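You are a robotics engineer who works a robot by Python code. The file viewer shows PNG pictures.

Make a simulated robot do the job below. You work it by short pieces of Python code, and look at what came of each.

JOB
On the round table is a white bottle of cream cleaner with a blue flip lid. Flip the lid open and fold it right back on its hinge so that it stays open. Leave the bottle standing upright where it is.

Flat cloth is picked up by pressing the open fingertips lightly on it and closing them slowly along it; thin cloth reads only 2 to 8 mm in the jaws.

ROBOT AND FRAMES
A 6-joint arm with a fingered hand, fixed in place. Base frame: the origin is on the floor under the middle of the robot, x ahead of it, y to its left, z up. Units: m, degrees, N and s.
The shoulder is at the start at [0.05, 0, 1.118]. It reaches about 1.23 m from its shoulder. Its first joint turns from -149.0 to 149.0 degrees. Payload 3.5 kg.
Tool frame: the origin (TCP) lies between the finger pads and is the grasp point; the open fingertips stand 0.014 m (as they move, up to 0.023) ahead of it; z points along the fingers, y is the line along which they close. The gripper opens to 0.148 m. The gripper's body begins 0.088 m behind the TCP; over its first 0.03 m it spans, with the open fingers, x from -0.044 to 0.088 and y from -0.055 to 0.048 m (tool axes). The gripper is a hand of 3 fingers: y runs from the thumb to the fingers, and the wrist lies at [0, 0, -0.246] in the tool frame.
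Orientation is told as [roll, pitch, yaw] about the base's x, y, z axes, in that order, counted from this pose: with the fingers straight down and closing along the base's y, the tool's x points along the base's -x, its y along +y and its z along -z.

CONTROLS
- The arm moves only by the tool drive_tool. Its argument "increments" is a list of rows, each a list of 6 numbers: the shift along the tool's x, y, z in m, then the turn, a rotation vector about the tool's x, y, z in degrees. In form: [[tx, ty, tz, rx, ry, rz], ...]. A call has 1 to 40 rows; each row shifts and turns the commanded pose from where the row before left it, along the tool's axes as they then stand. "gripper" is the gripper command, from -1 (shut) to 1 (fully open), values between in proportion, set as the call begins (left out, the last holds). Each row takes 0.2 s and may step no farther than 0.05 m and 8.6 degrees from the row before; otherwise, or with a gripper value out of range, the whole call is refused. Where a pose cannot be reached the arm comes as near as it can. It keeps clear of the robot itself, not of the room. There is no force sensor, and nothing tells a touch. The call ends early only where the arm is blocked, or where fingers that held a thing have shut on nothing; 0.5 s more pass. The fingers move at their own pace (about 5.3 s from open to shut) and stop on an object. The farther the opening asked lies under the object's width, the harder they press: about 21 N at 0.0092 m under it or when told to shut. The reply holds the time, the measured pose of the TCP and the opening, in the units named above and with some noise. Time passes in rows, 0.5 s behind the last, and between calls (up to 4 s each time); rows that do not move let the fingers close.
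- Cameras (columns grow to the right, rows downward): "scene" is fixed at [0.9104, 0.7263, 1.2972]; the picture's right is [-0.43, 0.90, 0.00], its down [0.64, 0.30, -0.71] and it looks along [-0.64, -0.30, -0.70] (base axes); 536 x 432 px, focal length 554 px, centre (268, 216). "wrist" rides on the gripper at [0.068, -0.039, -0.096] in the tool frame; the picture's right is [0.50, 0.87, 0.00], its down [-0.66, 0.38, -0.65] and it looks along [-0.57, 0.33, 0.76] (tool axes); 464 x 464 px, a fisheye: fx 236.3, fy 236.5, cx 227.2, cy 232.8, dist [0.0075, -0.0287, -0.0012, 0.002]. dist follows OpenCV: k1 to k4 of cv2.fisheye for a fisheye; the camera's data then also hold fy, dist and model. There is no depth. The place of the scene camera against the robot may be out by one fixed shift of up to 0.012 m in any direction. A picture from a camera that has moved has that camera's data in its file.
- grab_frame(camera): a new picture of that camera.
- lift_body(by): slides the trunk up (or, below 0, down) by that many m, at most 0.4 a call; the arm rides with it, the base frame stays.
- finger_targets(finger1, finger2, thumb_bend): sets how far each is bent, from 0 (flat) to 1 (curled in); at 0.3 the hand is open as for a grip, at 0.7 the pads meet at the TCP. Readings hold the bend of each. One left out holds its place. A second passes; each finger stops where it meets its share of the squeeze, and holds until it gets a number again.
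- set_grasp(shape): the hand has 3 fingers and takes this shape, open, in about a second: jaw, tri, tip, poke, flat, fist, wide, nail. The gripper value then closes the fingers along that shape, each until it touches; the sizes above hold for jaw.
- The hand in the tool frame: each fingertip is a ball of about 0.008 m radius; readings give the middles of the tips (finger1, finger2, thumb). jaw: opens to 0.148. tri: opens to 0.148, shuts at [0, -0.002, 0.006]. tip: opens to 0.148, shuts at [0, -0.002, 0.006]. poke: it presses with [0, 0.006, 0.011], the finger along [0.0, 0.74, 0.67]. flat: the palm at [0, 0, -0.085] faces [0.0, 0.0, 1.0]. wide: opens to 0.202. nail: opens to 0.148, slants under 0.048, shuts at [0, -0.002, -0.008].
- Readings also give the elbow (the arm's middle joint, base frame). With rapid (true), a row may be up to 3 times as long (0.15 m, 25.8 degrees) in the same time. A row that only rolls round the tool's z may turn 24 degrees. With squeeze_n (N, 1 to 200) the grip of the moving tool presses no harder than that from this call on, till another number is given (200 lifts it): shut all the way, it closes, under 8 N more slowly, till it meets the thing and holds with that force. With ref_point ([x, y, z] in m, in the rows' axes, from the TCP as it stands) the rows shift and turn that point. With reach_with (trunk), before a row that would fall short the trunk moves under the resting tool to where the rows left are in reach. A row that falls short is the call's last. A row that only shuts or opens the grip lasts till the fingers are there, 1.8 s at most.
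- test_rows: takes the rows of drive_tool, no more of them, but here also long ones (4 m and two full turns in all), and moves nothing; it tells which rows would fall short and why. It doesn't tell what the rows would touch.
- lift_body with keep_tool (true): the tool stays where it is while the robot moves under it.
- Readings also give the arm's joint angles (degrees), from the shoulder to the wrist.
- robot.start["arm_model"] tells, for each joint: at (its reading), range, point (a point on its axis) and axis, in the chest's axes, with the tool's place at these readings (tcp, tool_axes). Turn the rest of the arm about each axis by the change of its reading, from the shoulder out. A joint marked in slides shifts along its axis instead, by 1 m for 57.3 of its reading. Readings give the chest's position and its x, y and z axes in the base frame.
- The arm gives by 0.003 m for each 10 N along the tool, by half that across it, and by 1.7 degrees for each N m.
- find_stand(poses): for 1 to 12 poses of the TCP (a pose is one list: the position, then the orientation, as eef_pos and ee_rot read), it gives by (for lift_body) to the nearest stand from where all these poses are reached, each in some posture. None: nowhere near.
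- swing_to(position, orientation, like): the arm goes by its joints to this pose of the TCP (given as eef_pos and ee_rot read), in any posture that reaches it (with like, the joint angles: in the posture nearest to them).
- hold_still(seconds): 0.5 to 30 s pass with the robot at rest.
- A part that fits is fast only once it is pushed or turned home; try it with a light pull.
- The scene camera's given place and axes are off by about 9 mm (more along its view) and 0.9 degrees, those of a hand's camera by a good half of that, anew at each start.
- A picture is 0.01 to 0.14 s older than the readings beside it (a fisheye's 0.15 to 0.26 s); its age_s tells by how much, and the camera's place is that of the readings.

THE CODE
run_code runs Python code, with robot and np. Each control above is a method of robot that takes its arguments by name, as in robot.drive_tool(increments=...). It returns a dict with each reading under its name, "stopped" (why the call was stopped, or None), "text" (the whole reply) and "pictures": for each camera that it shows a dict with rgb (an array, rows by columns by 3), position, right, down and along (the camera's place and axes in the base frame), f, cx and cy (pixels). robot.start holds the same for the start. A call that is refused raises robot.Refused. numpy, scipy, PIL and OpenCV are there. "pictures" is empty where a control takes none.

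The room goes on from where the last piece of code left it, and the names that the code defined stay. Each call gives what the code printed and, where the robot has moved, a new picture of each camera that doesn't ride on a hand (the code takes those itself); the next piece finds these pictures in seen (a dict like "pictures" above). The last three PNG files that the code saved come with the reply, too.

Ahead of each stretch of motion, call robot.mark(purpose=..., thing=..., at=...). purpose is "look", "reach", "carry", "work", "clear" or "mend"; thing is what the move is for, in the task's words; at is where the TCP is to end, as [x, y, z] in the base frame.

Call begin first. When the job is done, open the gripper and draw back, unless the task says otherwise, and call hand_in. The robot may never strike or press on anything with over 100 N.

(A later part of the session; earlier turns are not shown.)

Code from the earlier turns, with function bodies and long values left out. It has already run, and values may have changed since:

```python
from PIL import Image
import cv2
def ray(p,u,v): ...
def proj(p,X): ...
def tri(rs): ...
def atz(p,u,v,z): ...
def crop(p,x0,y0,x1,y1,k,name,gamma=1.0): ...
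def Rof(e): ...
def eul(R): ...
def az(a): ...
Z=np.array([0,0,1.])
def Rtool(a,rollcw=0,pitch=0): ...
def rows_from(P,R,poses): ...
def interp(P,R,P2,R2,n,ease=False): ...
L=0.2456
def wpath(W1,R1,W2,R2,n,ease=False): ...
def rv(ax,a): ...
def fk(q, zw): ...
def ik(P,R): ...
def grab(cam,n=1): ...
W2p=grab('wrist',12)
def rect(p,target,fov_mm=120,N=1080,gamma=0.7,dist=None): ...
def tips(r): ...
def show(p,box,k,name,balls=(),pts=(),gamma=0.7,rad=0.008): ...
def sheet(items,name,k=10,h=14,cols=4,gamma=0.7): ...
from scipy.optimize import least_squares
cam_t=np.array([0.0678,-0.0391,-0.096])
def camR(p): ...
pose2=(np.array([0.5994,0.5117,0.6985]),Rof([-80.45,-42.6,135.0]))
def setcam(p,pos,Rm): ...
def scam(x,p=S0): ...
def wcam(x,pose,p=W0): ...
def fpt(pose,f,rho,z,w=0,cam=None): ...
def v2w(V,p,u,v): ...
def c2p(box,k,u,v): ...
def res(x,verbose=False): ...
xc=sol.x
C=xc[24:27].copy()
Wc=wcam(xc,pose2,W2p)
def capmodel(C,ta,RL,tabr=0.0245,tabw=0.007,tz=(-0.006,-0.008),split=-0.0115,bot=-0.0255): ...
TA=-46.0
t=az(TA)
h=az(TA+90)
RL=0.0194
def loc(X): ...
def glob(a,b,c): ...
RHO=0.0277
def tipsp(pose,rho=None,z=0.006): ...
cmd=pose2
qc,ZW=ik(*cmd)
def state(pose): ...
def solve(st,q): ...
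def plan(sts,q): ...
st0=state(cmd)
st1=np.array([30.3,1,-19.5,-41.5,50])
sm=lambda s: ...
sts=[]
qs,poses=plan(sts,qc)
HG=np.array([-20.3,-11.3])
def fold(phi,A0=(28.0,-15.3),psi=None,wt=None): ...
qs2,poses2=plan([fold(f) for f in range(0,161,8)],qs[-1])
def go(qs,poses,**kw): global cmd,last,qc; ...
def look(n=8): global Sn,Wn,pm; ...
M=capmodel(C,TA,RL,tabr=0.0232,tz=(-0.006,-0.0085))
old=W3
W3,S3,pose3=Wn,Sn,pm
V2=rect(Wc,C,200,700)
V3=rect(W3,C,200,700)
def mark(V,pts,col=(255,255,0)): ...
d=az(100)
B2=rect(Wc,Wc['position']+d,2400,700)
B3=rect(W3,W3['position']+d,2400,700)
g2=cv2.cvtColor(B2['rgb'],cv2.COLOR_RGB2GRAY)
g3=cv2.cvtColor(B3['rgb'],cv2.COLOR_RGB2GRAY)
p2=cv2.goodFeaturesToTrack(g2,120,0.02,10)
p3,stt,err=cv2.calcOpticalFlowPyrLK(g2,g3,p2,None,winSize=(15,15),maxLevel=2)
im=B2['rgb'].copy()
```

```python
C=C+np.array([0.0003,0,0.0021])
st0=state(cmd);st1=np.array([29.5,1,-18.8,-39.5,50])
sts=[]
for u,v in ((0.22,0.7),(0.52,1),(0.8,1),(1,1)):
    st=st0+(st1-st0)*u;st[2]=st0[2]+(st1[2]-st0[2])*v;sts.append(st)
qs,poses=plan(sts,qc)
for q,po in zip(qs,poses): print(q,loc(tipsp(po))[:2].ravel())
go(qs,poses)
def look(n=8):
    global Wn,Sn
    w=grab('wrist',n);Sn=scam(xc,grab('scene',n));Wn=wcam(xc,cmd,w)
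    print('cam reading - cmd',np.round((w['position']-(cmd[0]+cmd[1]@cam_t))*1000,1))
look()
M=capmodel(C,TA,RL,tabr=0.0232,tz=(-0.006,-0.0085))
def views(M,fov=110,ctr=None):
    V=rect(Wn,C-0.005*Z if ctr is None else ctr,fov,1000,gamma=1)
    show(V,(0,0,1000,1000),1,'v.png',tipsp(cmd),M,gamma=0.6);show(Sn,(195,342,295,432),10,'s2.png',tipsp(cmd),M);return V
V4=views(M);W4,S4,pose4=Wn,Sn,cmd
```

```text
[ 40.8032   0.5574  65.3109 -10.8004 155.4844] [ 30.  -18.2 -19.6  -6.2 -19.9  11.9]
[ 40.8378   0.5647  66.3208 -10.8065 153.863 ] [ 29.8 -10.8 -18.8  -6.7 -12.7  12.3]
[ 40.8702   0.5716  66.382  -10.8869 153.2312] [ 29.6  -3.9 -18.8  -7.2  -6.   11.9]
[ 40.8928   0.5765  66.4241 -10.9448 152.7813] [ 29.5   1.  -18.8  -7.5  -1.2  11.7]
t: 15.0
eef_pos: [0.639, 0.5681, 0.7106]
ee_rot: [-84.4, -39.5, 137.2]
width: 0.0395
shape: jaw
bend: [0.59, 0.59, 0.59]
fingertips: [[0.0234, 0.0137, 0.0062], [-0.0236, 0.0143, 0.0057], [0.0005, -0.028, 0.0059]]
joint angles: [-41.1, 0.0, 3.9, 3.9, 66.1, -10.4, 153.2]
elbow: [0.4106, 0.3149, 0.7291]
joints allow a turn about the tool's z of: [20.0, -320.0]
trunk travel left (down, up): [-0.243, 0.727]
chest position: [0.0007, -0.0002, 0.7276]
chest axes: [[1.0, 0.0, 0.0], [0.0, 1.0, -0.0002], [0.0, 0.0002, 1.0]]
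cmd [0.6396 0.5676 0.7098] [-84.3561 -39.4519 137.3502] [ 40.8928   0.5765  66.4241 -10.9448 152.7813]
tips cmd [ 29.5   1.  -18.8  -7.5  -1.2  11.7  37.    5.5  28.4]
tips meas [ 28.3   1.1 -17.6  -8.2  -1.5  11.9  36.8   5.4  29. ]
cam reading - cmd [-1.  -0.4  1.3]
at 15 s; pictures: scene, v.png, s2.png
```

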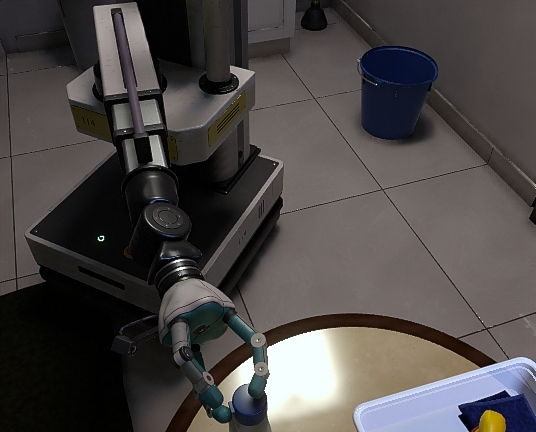

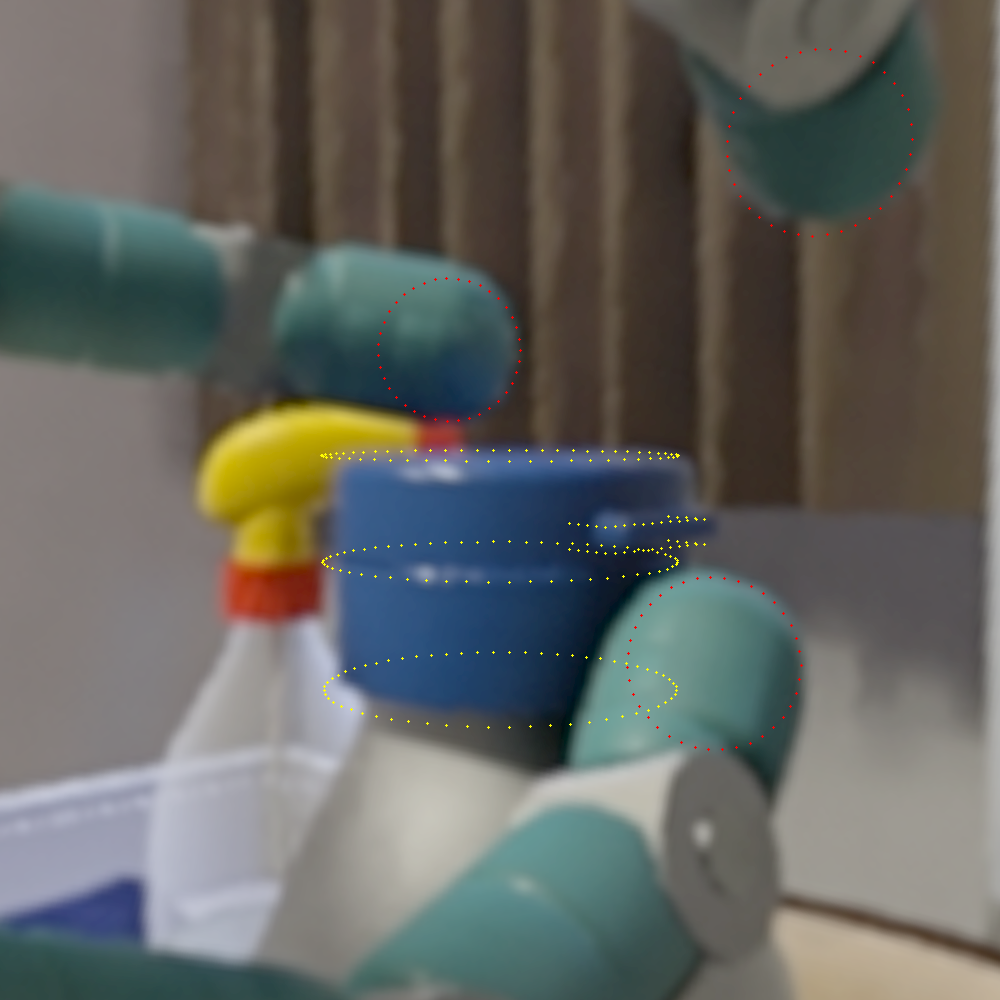

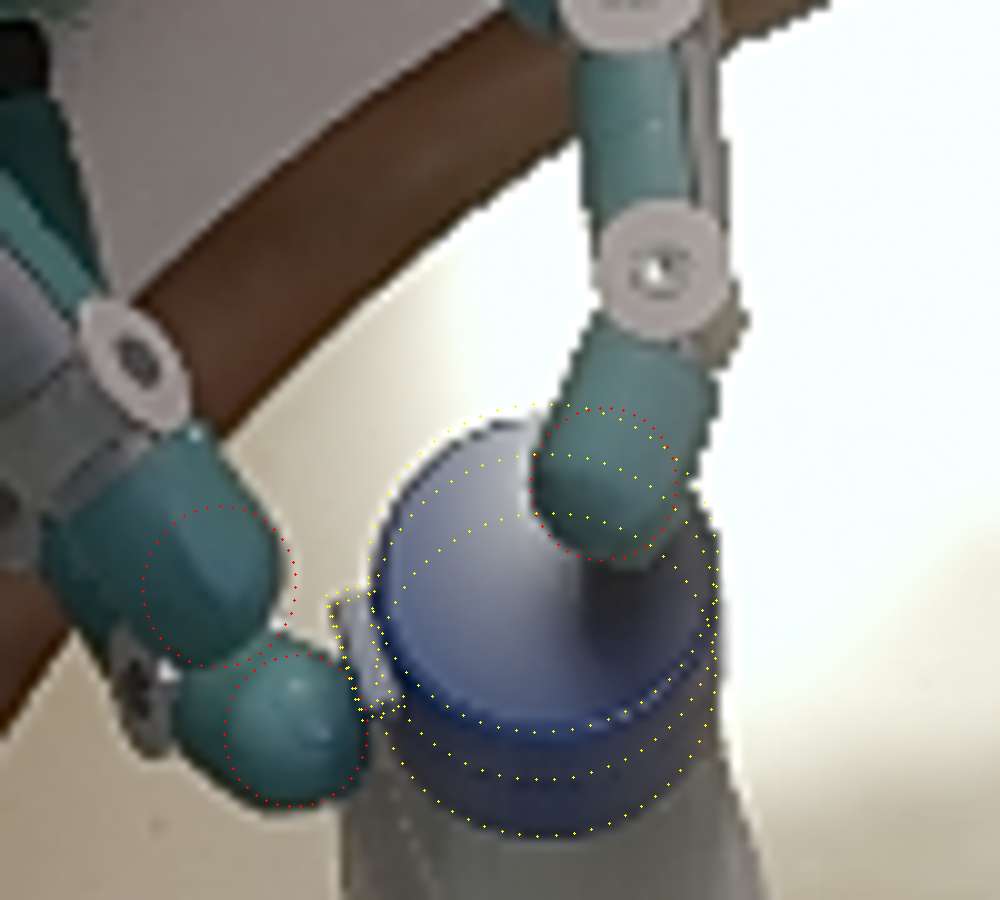

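```python
C=C+0.0007*t+0.0006*h
st0=state(cmd);print(st0)
A0=(27.8,-15.4)
def fold(phi,A0=A0,psi=None,wt=None,hh=0.4):
    a=np.radians(phi);d=np.array(A0)-HG
    A=HG+[d[0]*np.cos(a)-d[1]*np.sin(a),d[0]*np.sin(a)+d[1]*np.cos(a)]
    return np.array([A[0],hh,A[1],phi-28.5 if psi is None else psi,np.interp(phi,[0,35,70,122,180],[49.3,32,15,-8,-30]) if wt is None else wt])
sa=np.array([28.1,0.4,-17.8,-34.5,49.3]);sb=np.array([27.8,0.4,-16.5,-30.2,49.3])
sts=[sa,sb,fold(0.5),fold(2),fold(3.5),fold(5)]
qs,poses=plan(sts,qc)
for q,po in zip(qs,poses): print(q,loc(tipsp(po))[:2].ravel())
robot.mark(purpose='work',thing='blue flip lid: flip it open',at=[float(x) for x in plan([fold(30)],qc)[1][0][0]])
go(qs,poses);look()
def capmodel2(phi):
    pts=[]
    for z in (-0.0113,-0.025): pts+=[C+RL*az(a)+z*Z for a in range(0,360,6)]
    lid=[]
    for z in (0,-0.011): lid+=[C+RL*az(a)+z*Z for a in range(0,360,6)]
    for z in (-0.006,-0.0085):
        lid+=[C+0.0232*t+w*h+z*Z for w in np.linspace(-.007,.007,12)]
        for w in(-.007,.007): lid+=[C+r*t+w*h+z*Z for r in np.linspace(RL-.001,.0232,5)]
    H=glob(HG[0],0,HG[1]);Rm=rv(-h,phi)
    return pts+[H+Rm@(p_-H) for p_ in lid]
V=views(capmodel2(5))
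```

```text
[ 28.8   0.4 -18.8 -39.5  49.3]
[ 40.8921   0.5764  67.798  -11.5629 146.3196] [ 28.1   0.4 -17.8 -11.4  -2.8   9.3]
[ 40.891    0.5762  69.0092 -11.9932 140.7434] [ 27.8   0.4 -16.5 -13.5  -3.7   7.5]
[ 40.9141   0.5759  70.2039 -12.0265 137.3352] [ 27.8   0.4 -15.  -14.3  -4.1   7.4]
[ 40.9863   0.5756  70.9133 -11.8422 135.1355] [ 27.9   0.4 -13.7 -14.8  -4.3   7.6]
[ 41.0587   0.5753  71.6368 -11.6655 132.9235] [ 28.    0.4 -12.5 -15.3  -4.5   7.7]
[ 41.1312   0.575   72.3733 -11.4965 130.7004] [ 28.    0.4 -11.2 -15.8  -4.7   7.8]
t: 16.5
eef_pos: [0.6335, 0.5729, 0.7134]
ee_rot: [-86.3, -23.5, 140.4]
width: 0.0399
shape: jaw
bend: [0.59, 0.59, 0.59]
fingertips: [[0.0249, 0.0152, 0.0066], [-0.0236, 0.0143, 0.0057], [0.0005, -0.028, 0.0059]]
joint angles: [-41.3, 0.0, 3.9, 3.9, 72.3, -11.1, 131.0]
elbow: [0.4104, 0.3122, 0.7285]
joints allow a turn about the tool's z of: [40.0, -300.0]
trunk travel left (down, up): [-0.243, 0.727]
chest position: [0.0007, -0.0002, 0.7275]
chest axes: [[1.0, -0.0001, 0.0], [0.0001, 1.0, -0.0001], [0.0, 0.0001, 1.0]]
cmd [0.6332 0.5717 0.7137] [-86.2305 -23.3608 140.6048] [ 41.1312   0.575   72.3733 -11.4965 130.7004]
tips cmd [ 28.    0.4 -11.2 -15.8  -4.7   7.8  22.1   2.5  36.4]
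tips meas [ 27.5   2.  -13.1 -16.2  -3.8   7.1  22.1   3.5  36.2]
cam reading - cmd [ 0.  -1.7  1.1]
at 17 s; pictures: scene, v.png, s2.png
```

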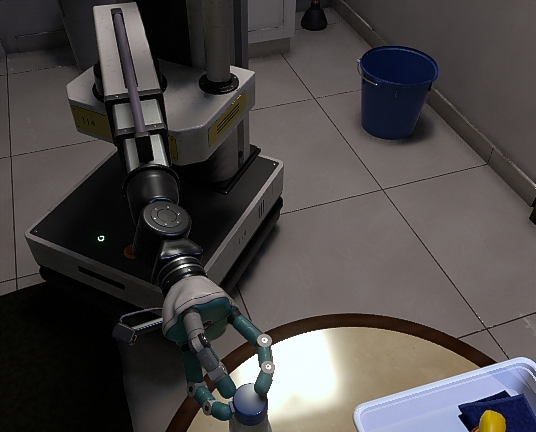

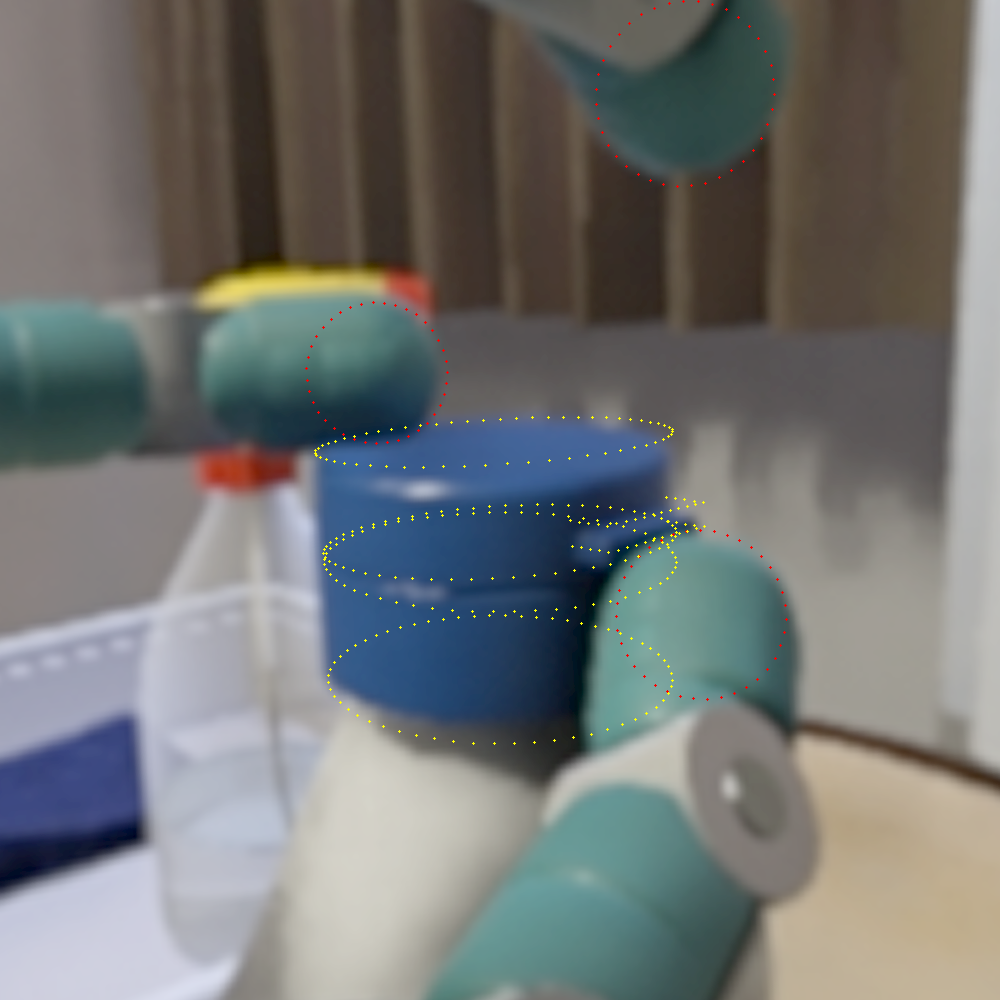

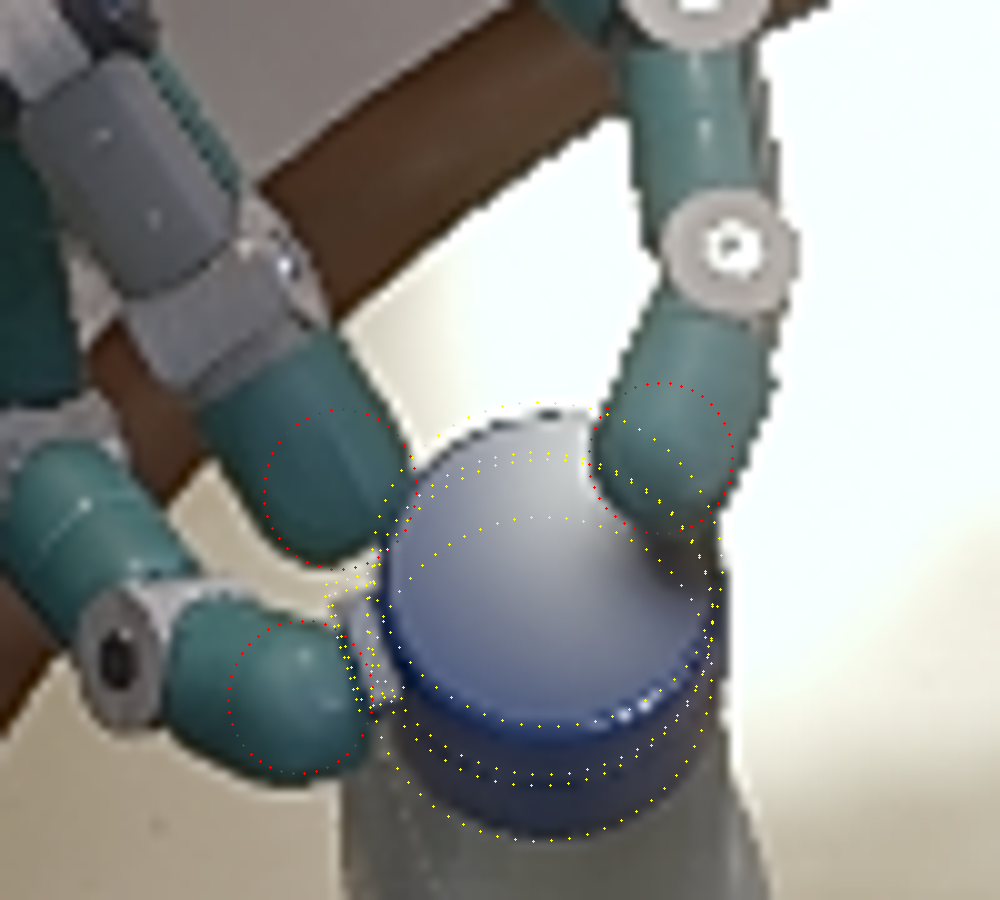

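```python
look();W5,S5,pose5=Wn,Sn,cmd
axis=[C+z*Z for z in np.linspace(0,-0.24,60)]
ims=[]
for w in (W4,W5):
    V=rect(w,C-0.075*Z,330,900,gamma=0.8);im=V['rgb'].copy()
    for q in proj(V,np.array(axis+[glob(a,b,-232) for a in range(-60,61,20) for b in range(-60,61,20)])): cv2.circle(im,tuple(int(round(x)) for x in q),1,(255,0,0),-1)
    ims.append(im[:,150:800])
Image.fromarray(np.hstack(ims)).save('b.png')
Image.fromarray(rect(W5,C-0.01*Z,70,1000,gamma=0.55)['rgb']).save('v.png')
Image.fromarray(np.hstack([np.array(crop(s_,215,375,280,432,10,'t.png',0.7)) for s_ in (S4,S5)])).save('s2.png')
```

```text
cam reading - cmd [ 0.  -1.7  1.1]
at 17 s; pictures: v.png, t.png, s2.png
```

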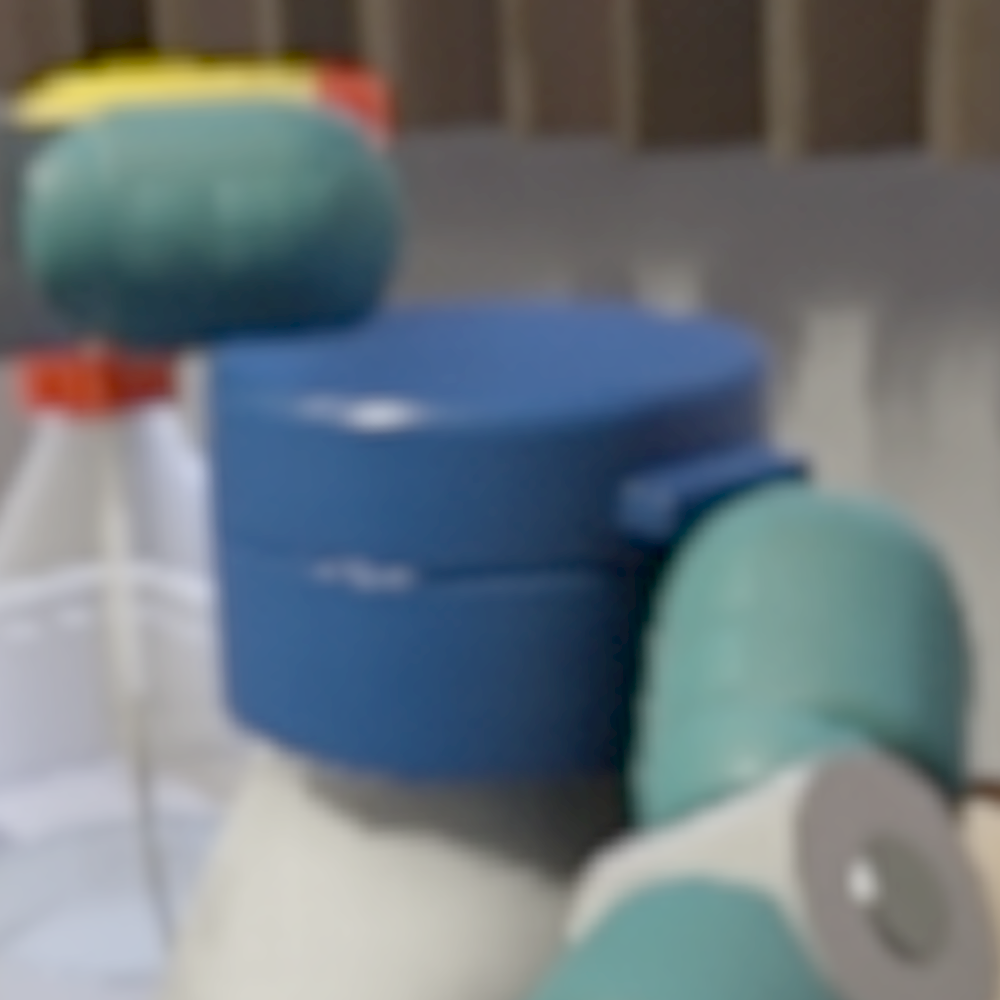

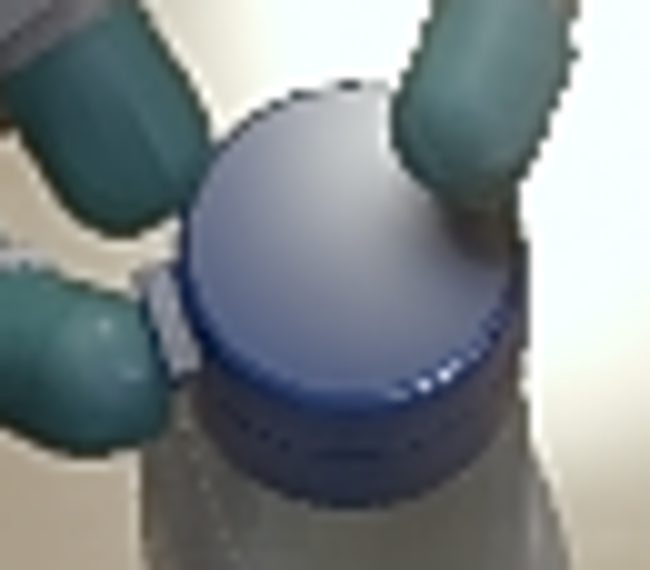

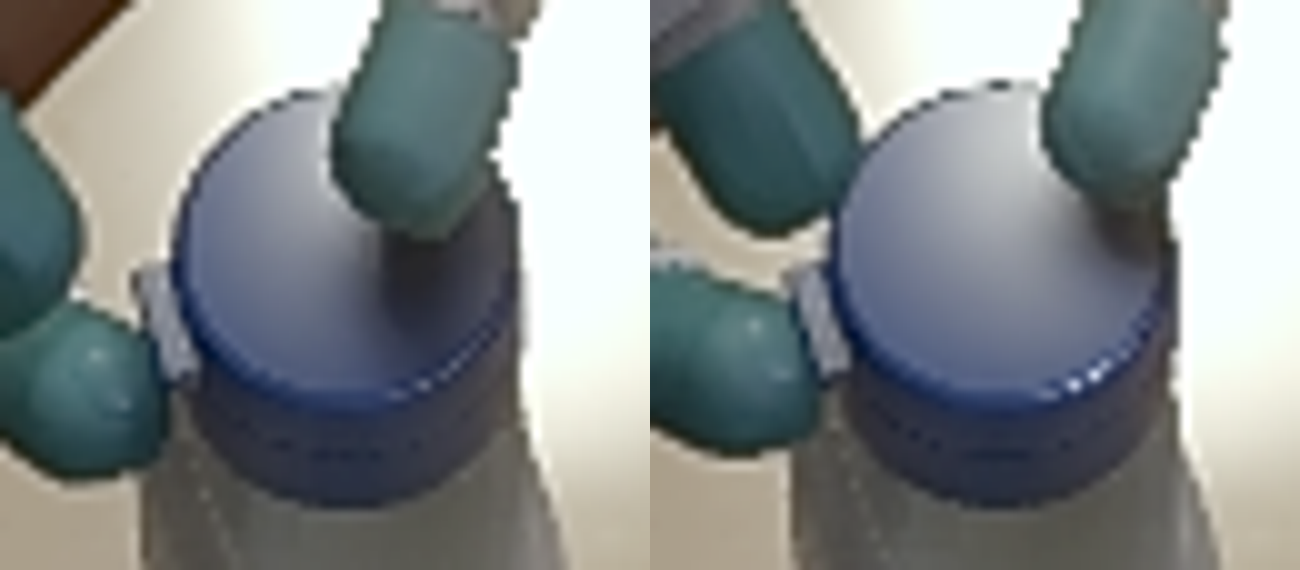

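View /workdir/runs/start0/b.png

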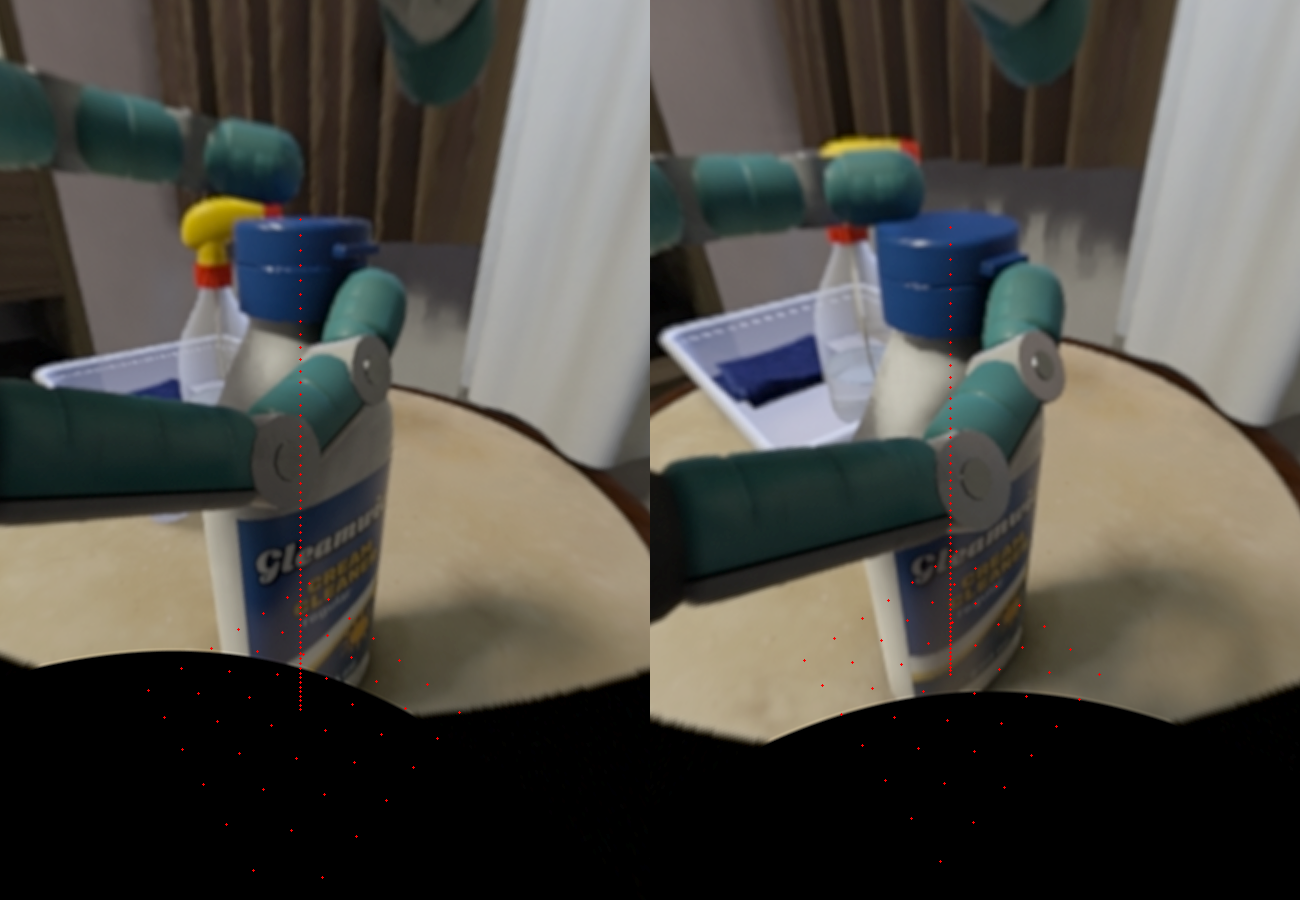

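```python
def pry(At,Az,Bz,wt=47): return np.array([At,0.4,Az,np.degrees(np.arcsin((Az-Bz)/47.7)),wt])
sts=[pry(28,-11.5,6.7),pry(28,-11.3,5.8),pry(28,-10.3,5.6),pry(28,-9.3,5.5),pry(28,-8.5,5.5)]
qs,poses=plan(sts,qc)
go(qs,poses);look()
V=views(capmodel2(0))
W6,S6,pose6=Wn,Sn,cmd
def wide(ws):
    ims=[]
    for w in ws:
        V=rect(w,C-0.06*Z,330,900,gamma=0.8);im=V['rgb'].copy()
        for q in proj(V,np.array(axis+[glob(a,b,-232) for a in range(-60,61,20) for b in range(-60,61,20)])): cv2.circle(im,tuple(int(round(x)) for x in q),1,(255,0,0),-1)
        ims.append(im[:,125:775])
    Image.fromarray(np.hstack(ims)).save('b.png')
wide([W5,W6])
```

```text
t: 18.0
eef_pos: [0.6309, 0.5735, 0.7158]
ee_rot: [-86.7, -17.3, 141.4]
width: 0.0404
shape: jaw
bend: [0.59, 0.59, 0.59]
fingertips: [[0.0243, 0.0141, 0.0061], [-0.0245, 0.0133, 0.0059], [0.0005, -0.028, 0.0059]]
joint angles: [-41.3, 0.0, 3.8, 3.8, 73.9, -11.5, 123.2]
elbow: [0.4104, 0.3122, 0.7285]
joints allow a turn about the tool's z of: [50.0, -290.0]
trunk travel left (down, up): [-0.243, 0.727]
chest position: [0.0006, -0.0002, 0.7276]
chest axes: [[1.0, 0.0, 0.0001], [0.0, 1.0, -0.0001], [-0.0001, 0.0001, 1.0]]
cmd [0.6311 0.5728 0.7144] [-86.5506 -16.9239 141.6656] [ 41.1122   0.5746  73.9466 -12.0142 122.6722]
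tips cmd [ 28.    0.4  -8.5 -17.5  -5.7   5.5  16.9   1.4  38.2]
tips meas [ 27.5   0.8  -7.5 -18.5  -5.3   7.8  17.    1.7  39.7]
cam reading - cmd [-1.5 -1.2  0.8]
at 18 s; pictures: scene, v.png, s2.png, b.png
```

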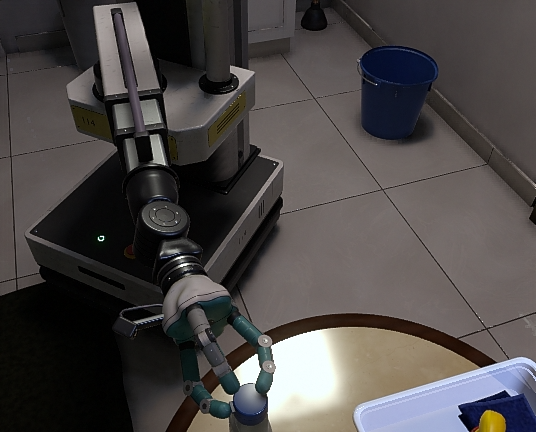

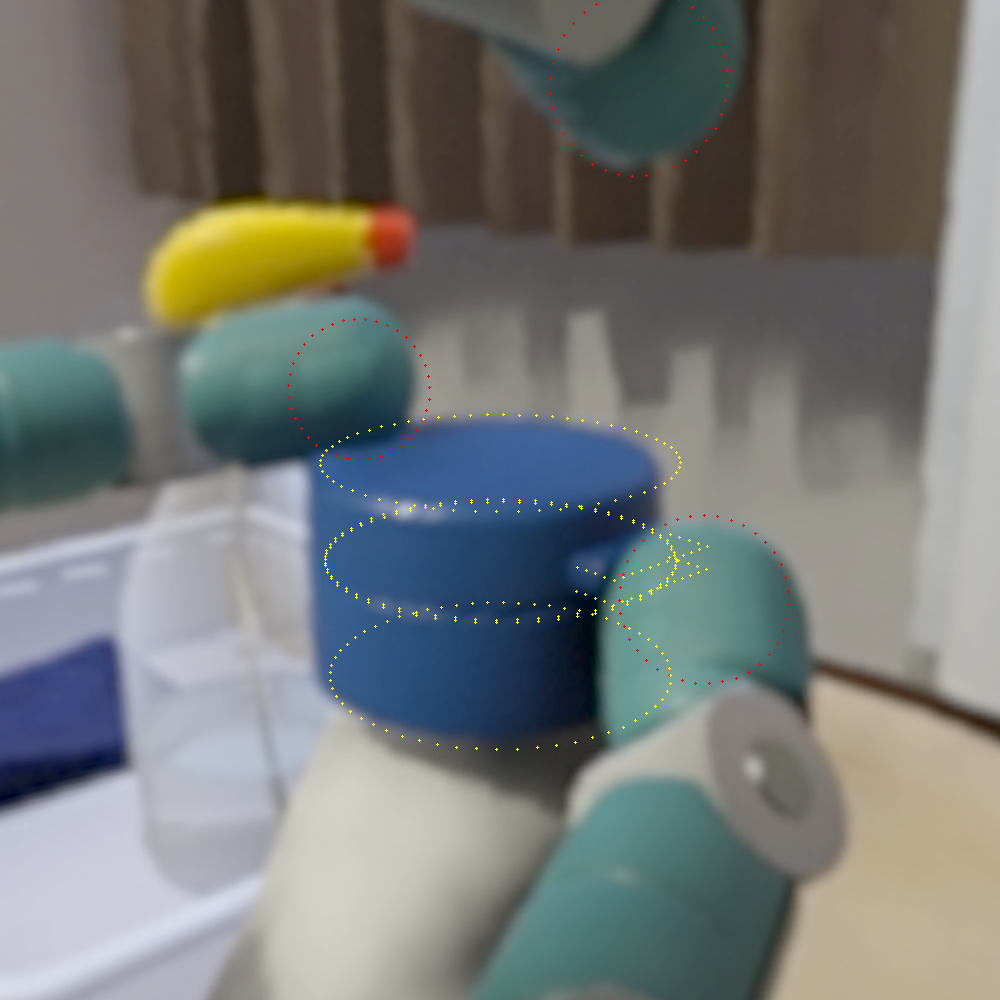

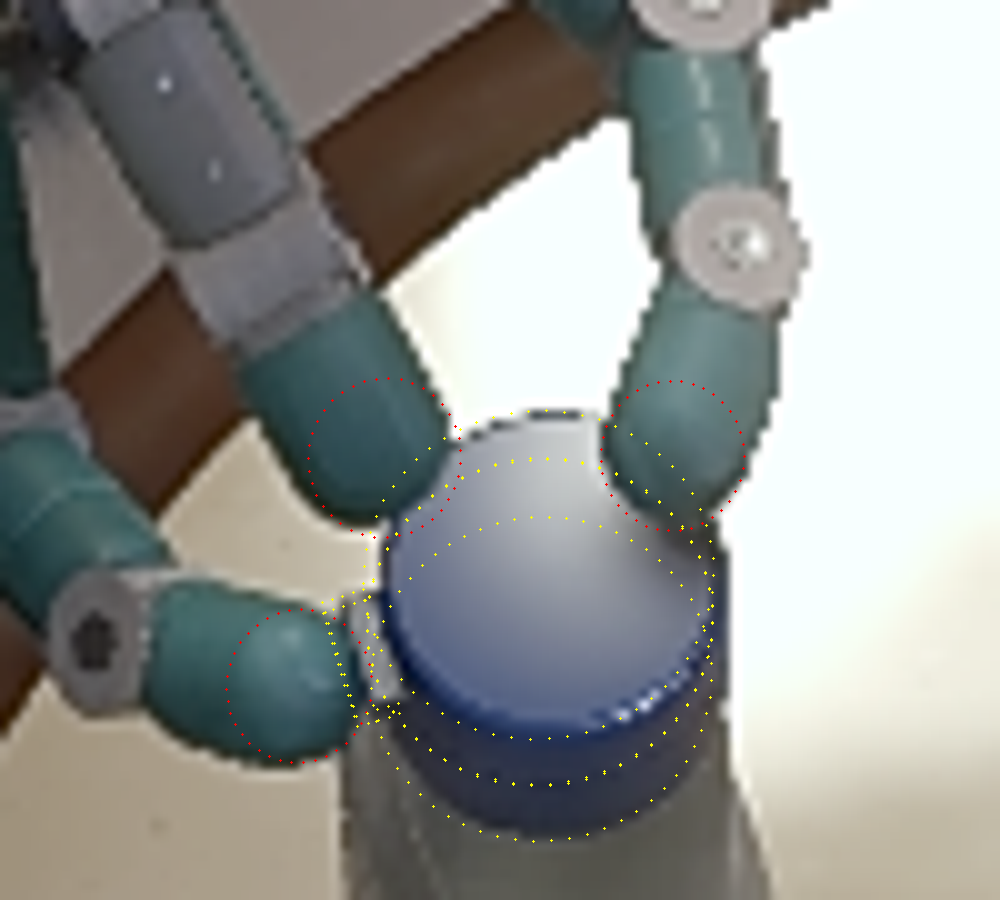

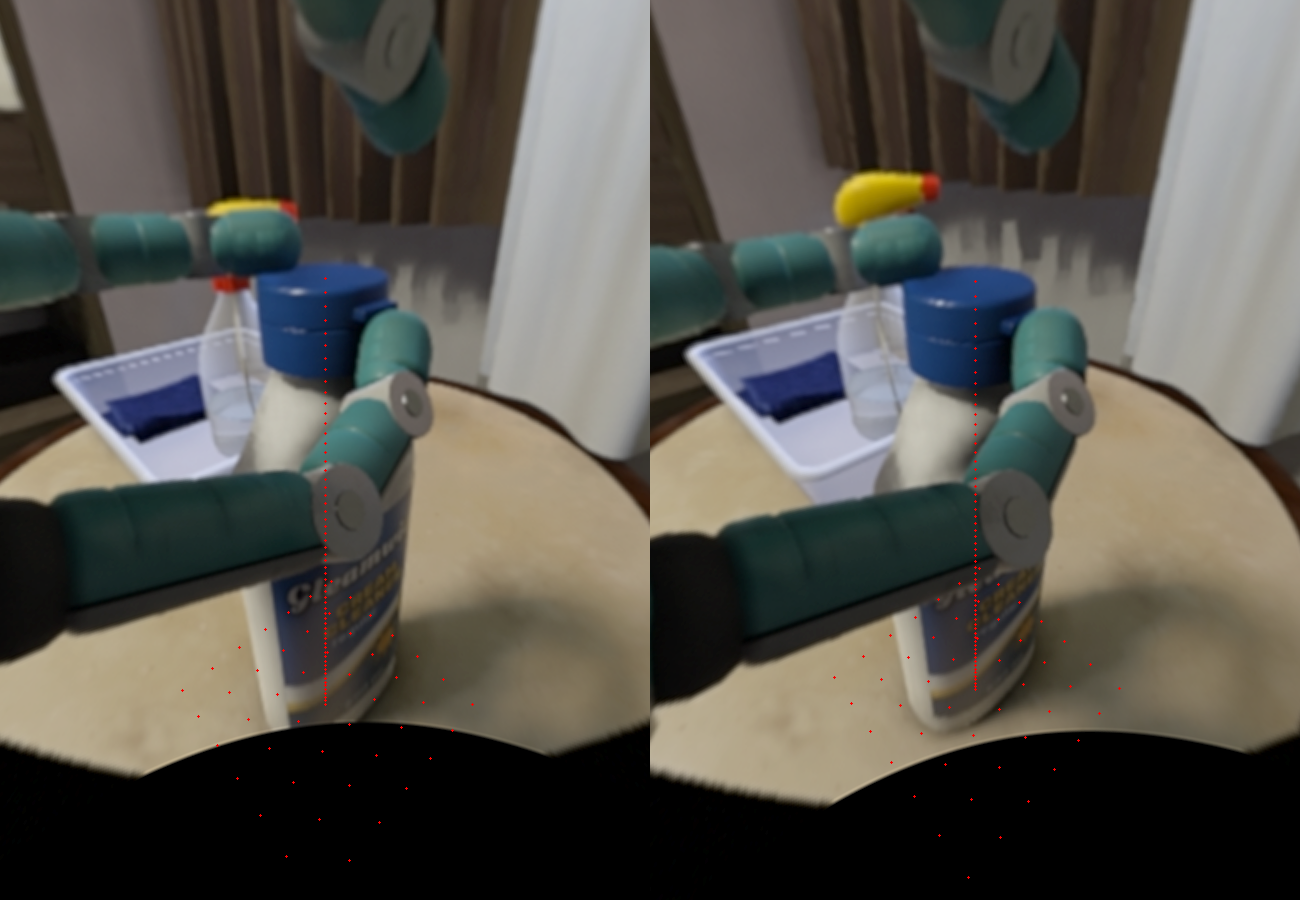

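```python
def cstate(pose):
    T=tipsp(pose)-C;c=T.mean(0);d=T[0]-T[1];W=pose[0]-L*pose[1][:,2]-C
    return np.array([c@t*1000,c@h*1000,c[2]*1000,np.degrees(np.arctan2(d[2],d@t)),W@t*1000])
def cplan(sts,q):
    qs=[]
    for st in sts:
        r=least_squares(lambda q:cstate(fk(q,ZW))-np.array(st,float),q,x_scale=[1,.01,1,1,1]);assert r.cost<1e-6;q=r.x;qs.append(q)
    return np.array(qs),[fk(q,ZW) for q in qs]
def gval(rho): return float(-0.46+(rho-0.0277)*4/0.148)
c0=cstate(cmd);print(c0)
ca=np.array([13.6,c0[1],13.0,-23,c0[4]]);cb=np.array([7.9,0.5,11.0,-23,32])
qa,pa=cplan([c0+(ca-c0)*u for u in (0.35,0.7,1)],qc)
qb,pb=cplan([ca+(cb-ca)*np.array([u,u,u*u,u,u]) for u in (0.12,0.4,0.72,1)],qa[-1]);print(qb)
robot.mark(purpose='mend',thing='blue flip lid: reseat the fingertip that slid off the tab',at=[float(x) for x in pb[-1][0]])
go(qa,pa)
RHO=0.0357
go(qb,pb,gripper=gval(RHO));look()
V=views(capmodel2(0));W7,S7,pose7=Wn,Sn,cmd;wide([W6,W7])
```

```text
[  9.1324  -1.2986  11.7094 -17.0677  47.    ]
[[ 41.2885   0.5739  73.2887 -10.5294 129.3615]
 [ 41.7082   0.5739  71.1741  -9.58   131.5221]
 [ 42.1881   0.574   67.6389  -8.5487 135.1055]
 [ 42.608    0.5742  63.2695  -7.7148 139.5149]]
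t: 19.3
eef_pos: [0.634, 0.5701, 0.7161]
ee_rot: [-86.7, -22.9, 140.3]
width: 0.0404
shape: jaw
bend: [0.59, 0.59, 0.59]
fingertips: [[0.0254, 0.0139, 0.0055], [-0.0237, 0.0143, 0.0059], [0.0005, -0.028, 0.0059]]
joint angles: [-41.2, 0.0, 3.8, 3.8, 74.1, -10.8, 128.5]
elbow: [0.407, 0.3101, 0.7289]
joints allow a turn about the tool's z of: [40.0, -300.0]
trunk travel left (down, up): [-0.243, 0.727]
chest position: [0.0007, -0.0002, 0.7276]
chest axes: [[1.0, 0.0001, 0.0], [-0.0001, 1.0, -0.0001], [0.0, 0.0001, 1.0]]
cmd [0.6341 0.5696 0.7156] [-86.7377 -22.8727 140.37  ] [ 41.1086   0.5739  73.9713 -10.9463 128.6576]
tips cmd [ 30.3  -0.2  -9.1 -13.6  -5.1   9.6  24.1   1.5  38.5]
tips meas [ 31.2  -0.4  -9.2 -13.9  -5.    9.6  24.3   1.7  39. ]
t: 20.4
eef_pos: [0.6328, 0.5759, 0.7145]
ee_rot: [-86.3, -23.0, 137.9]
width: 0.0548
shape: jaw
bend: [0.55, 0.55, 0.55]
fingertips: [[0.0313, 0.0172, 0.0058], [-0.031, 0.0181, 0.0056], [-0.0009, -0.0359, 0.0052]]
joint angles: [-42.7, 0.0, 3.8, 3.8, 63.1, -7.5, 139.7]
elbow: [0.397, 0.322, 0.7304]
joints allow a turn about the tool's z of: [30.0, -310.0]
trunk travel left (down, up): [-0.243, 0.727]
chest position: [0.0007, -0.0002, 0.7276]
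chest axes: [[1.0, 0.0, 0.0], [0.0, 1.0, -0.0002], [0.0, 0.0002, 1.0]]
cmd [0.6313 0.5751 0.7137] [-86.2404 -22.9488 138.039 ] [ 42.608    0.5742  63.2695  -7.7148 139.5149]
tips cmd [ 29.5   0.8 -17.5 -27.3  -3.2   6.7  21.6   3.8  43.8]
tips meas [ 30.6   2.3 -16.2 -27.   -1.9   7.4  21.5   4.5  45.2]
cam reading - cmd [-1.2 -0.1 -0.3]
at 20 s; pictures: scene, v.png, s2.png, b.png
```

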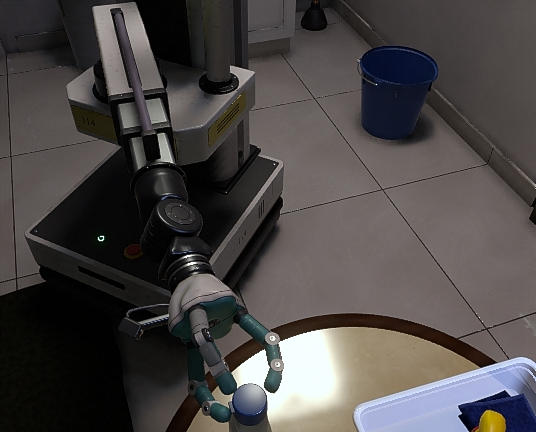

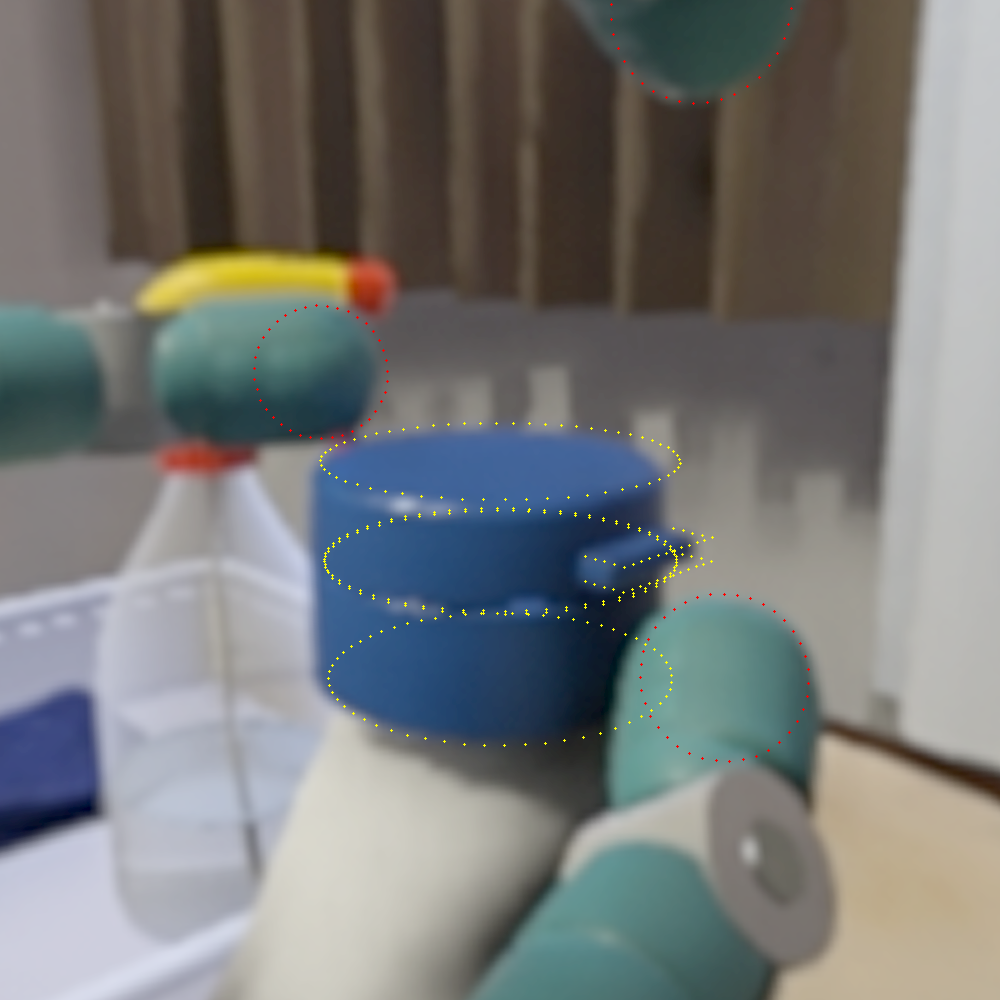

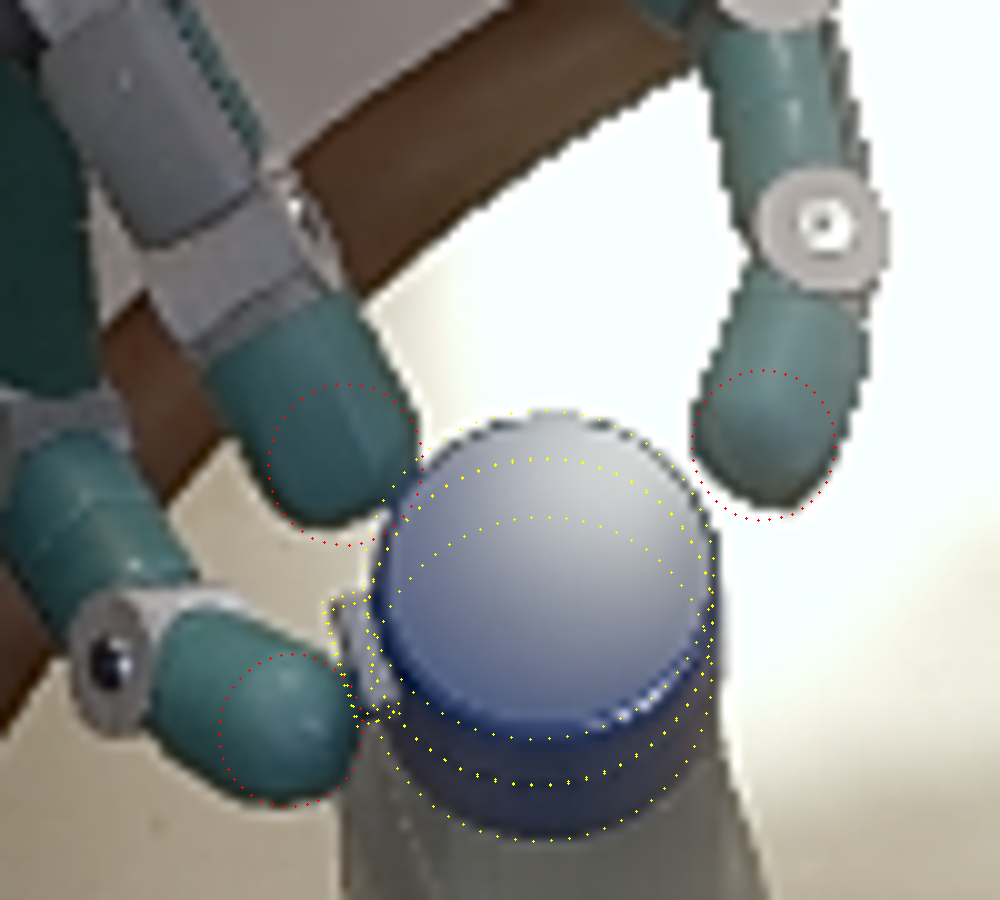

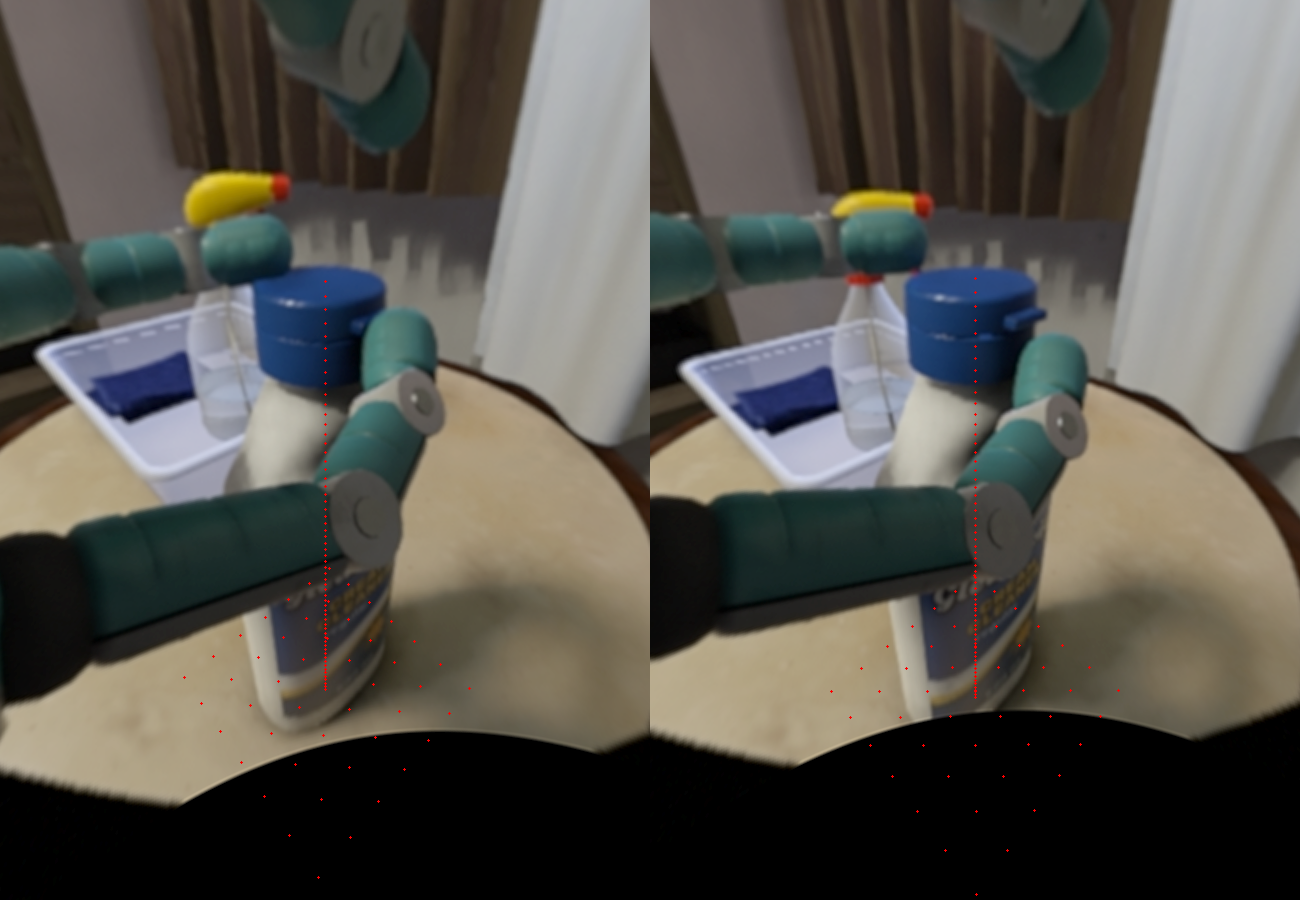

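```python
C=C-0.0008*t-0.0003*h
print(cstate(cmd))
qs,poses=cplan([[7.9,2,10.4,-23,32],[7.7,2,9.8,-23,32],[7.3,2,9.0,-23,32],[7.0,2,8.2,-23,32]],qc)
RHO=0.0283
robot.mark(purpose='reach',thing='blue flip lid: pinch it at its tab and rear edge',at=[float(x) for x in poses[-1][0]])
go(qs,poses,gripper=gval(RHO));look()
V=views(capmodel2(0));W8,S8,pose8=Wn,Sn,cmd;wide([W7,W8])
```

```text
[  8.7   0.8  11.  -23.   32.8]
t: 21.7
eef_pos: [0.6316, 0.5766, 0.7099]
ee_rot: [-85.6, -23.3, 137.7]
width: 0.0394
shape: jaw
bend: [0.59, 0.59, 0.6]
fingertips: [[0.0253, 0.0137, 0.0068], [-0.0262, 0.013, 0.0055], [-0.0008, -0.0281, 0.0056]]
joint angles: [-42.8, 0.0, 3.9, 3.9, 58.3, -7.7, 144.8]
elbow: [0.4006, 0.3235, 0.7277]
joints allow a turn about the tool's z of: [30.0, -310.0]
trunk travel left (down, up): [-0.243, 0.727]
chest position: [0.0006, -0.0003, 0.7276]
chest axes: [[1.0, 0.0, 0.0001], [0.0, 1.0, 0.0], [-0.0001, 0.0, 1.0]]
cmd [0.631  0.5772 0.7109] [-85.5461 -22.9503 137.9775] [ 42.6911   0.5756  59.6252  -8.1301 143.1356]
tips cmd [ 24.1   2.1 -14.3 -20.9  -1.    4.8  17.8   5.   34.2]
tips meas [ 25.7   2.9 -15.4 -21.1  -1.3   5.7  18.1   4.5  33.3]
cam reading - cmd [-1.1 -0.1 -0.2]
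at 22 s; pictures: scene, v.png, s2.png, b.png
```

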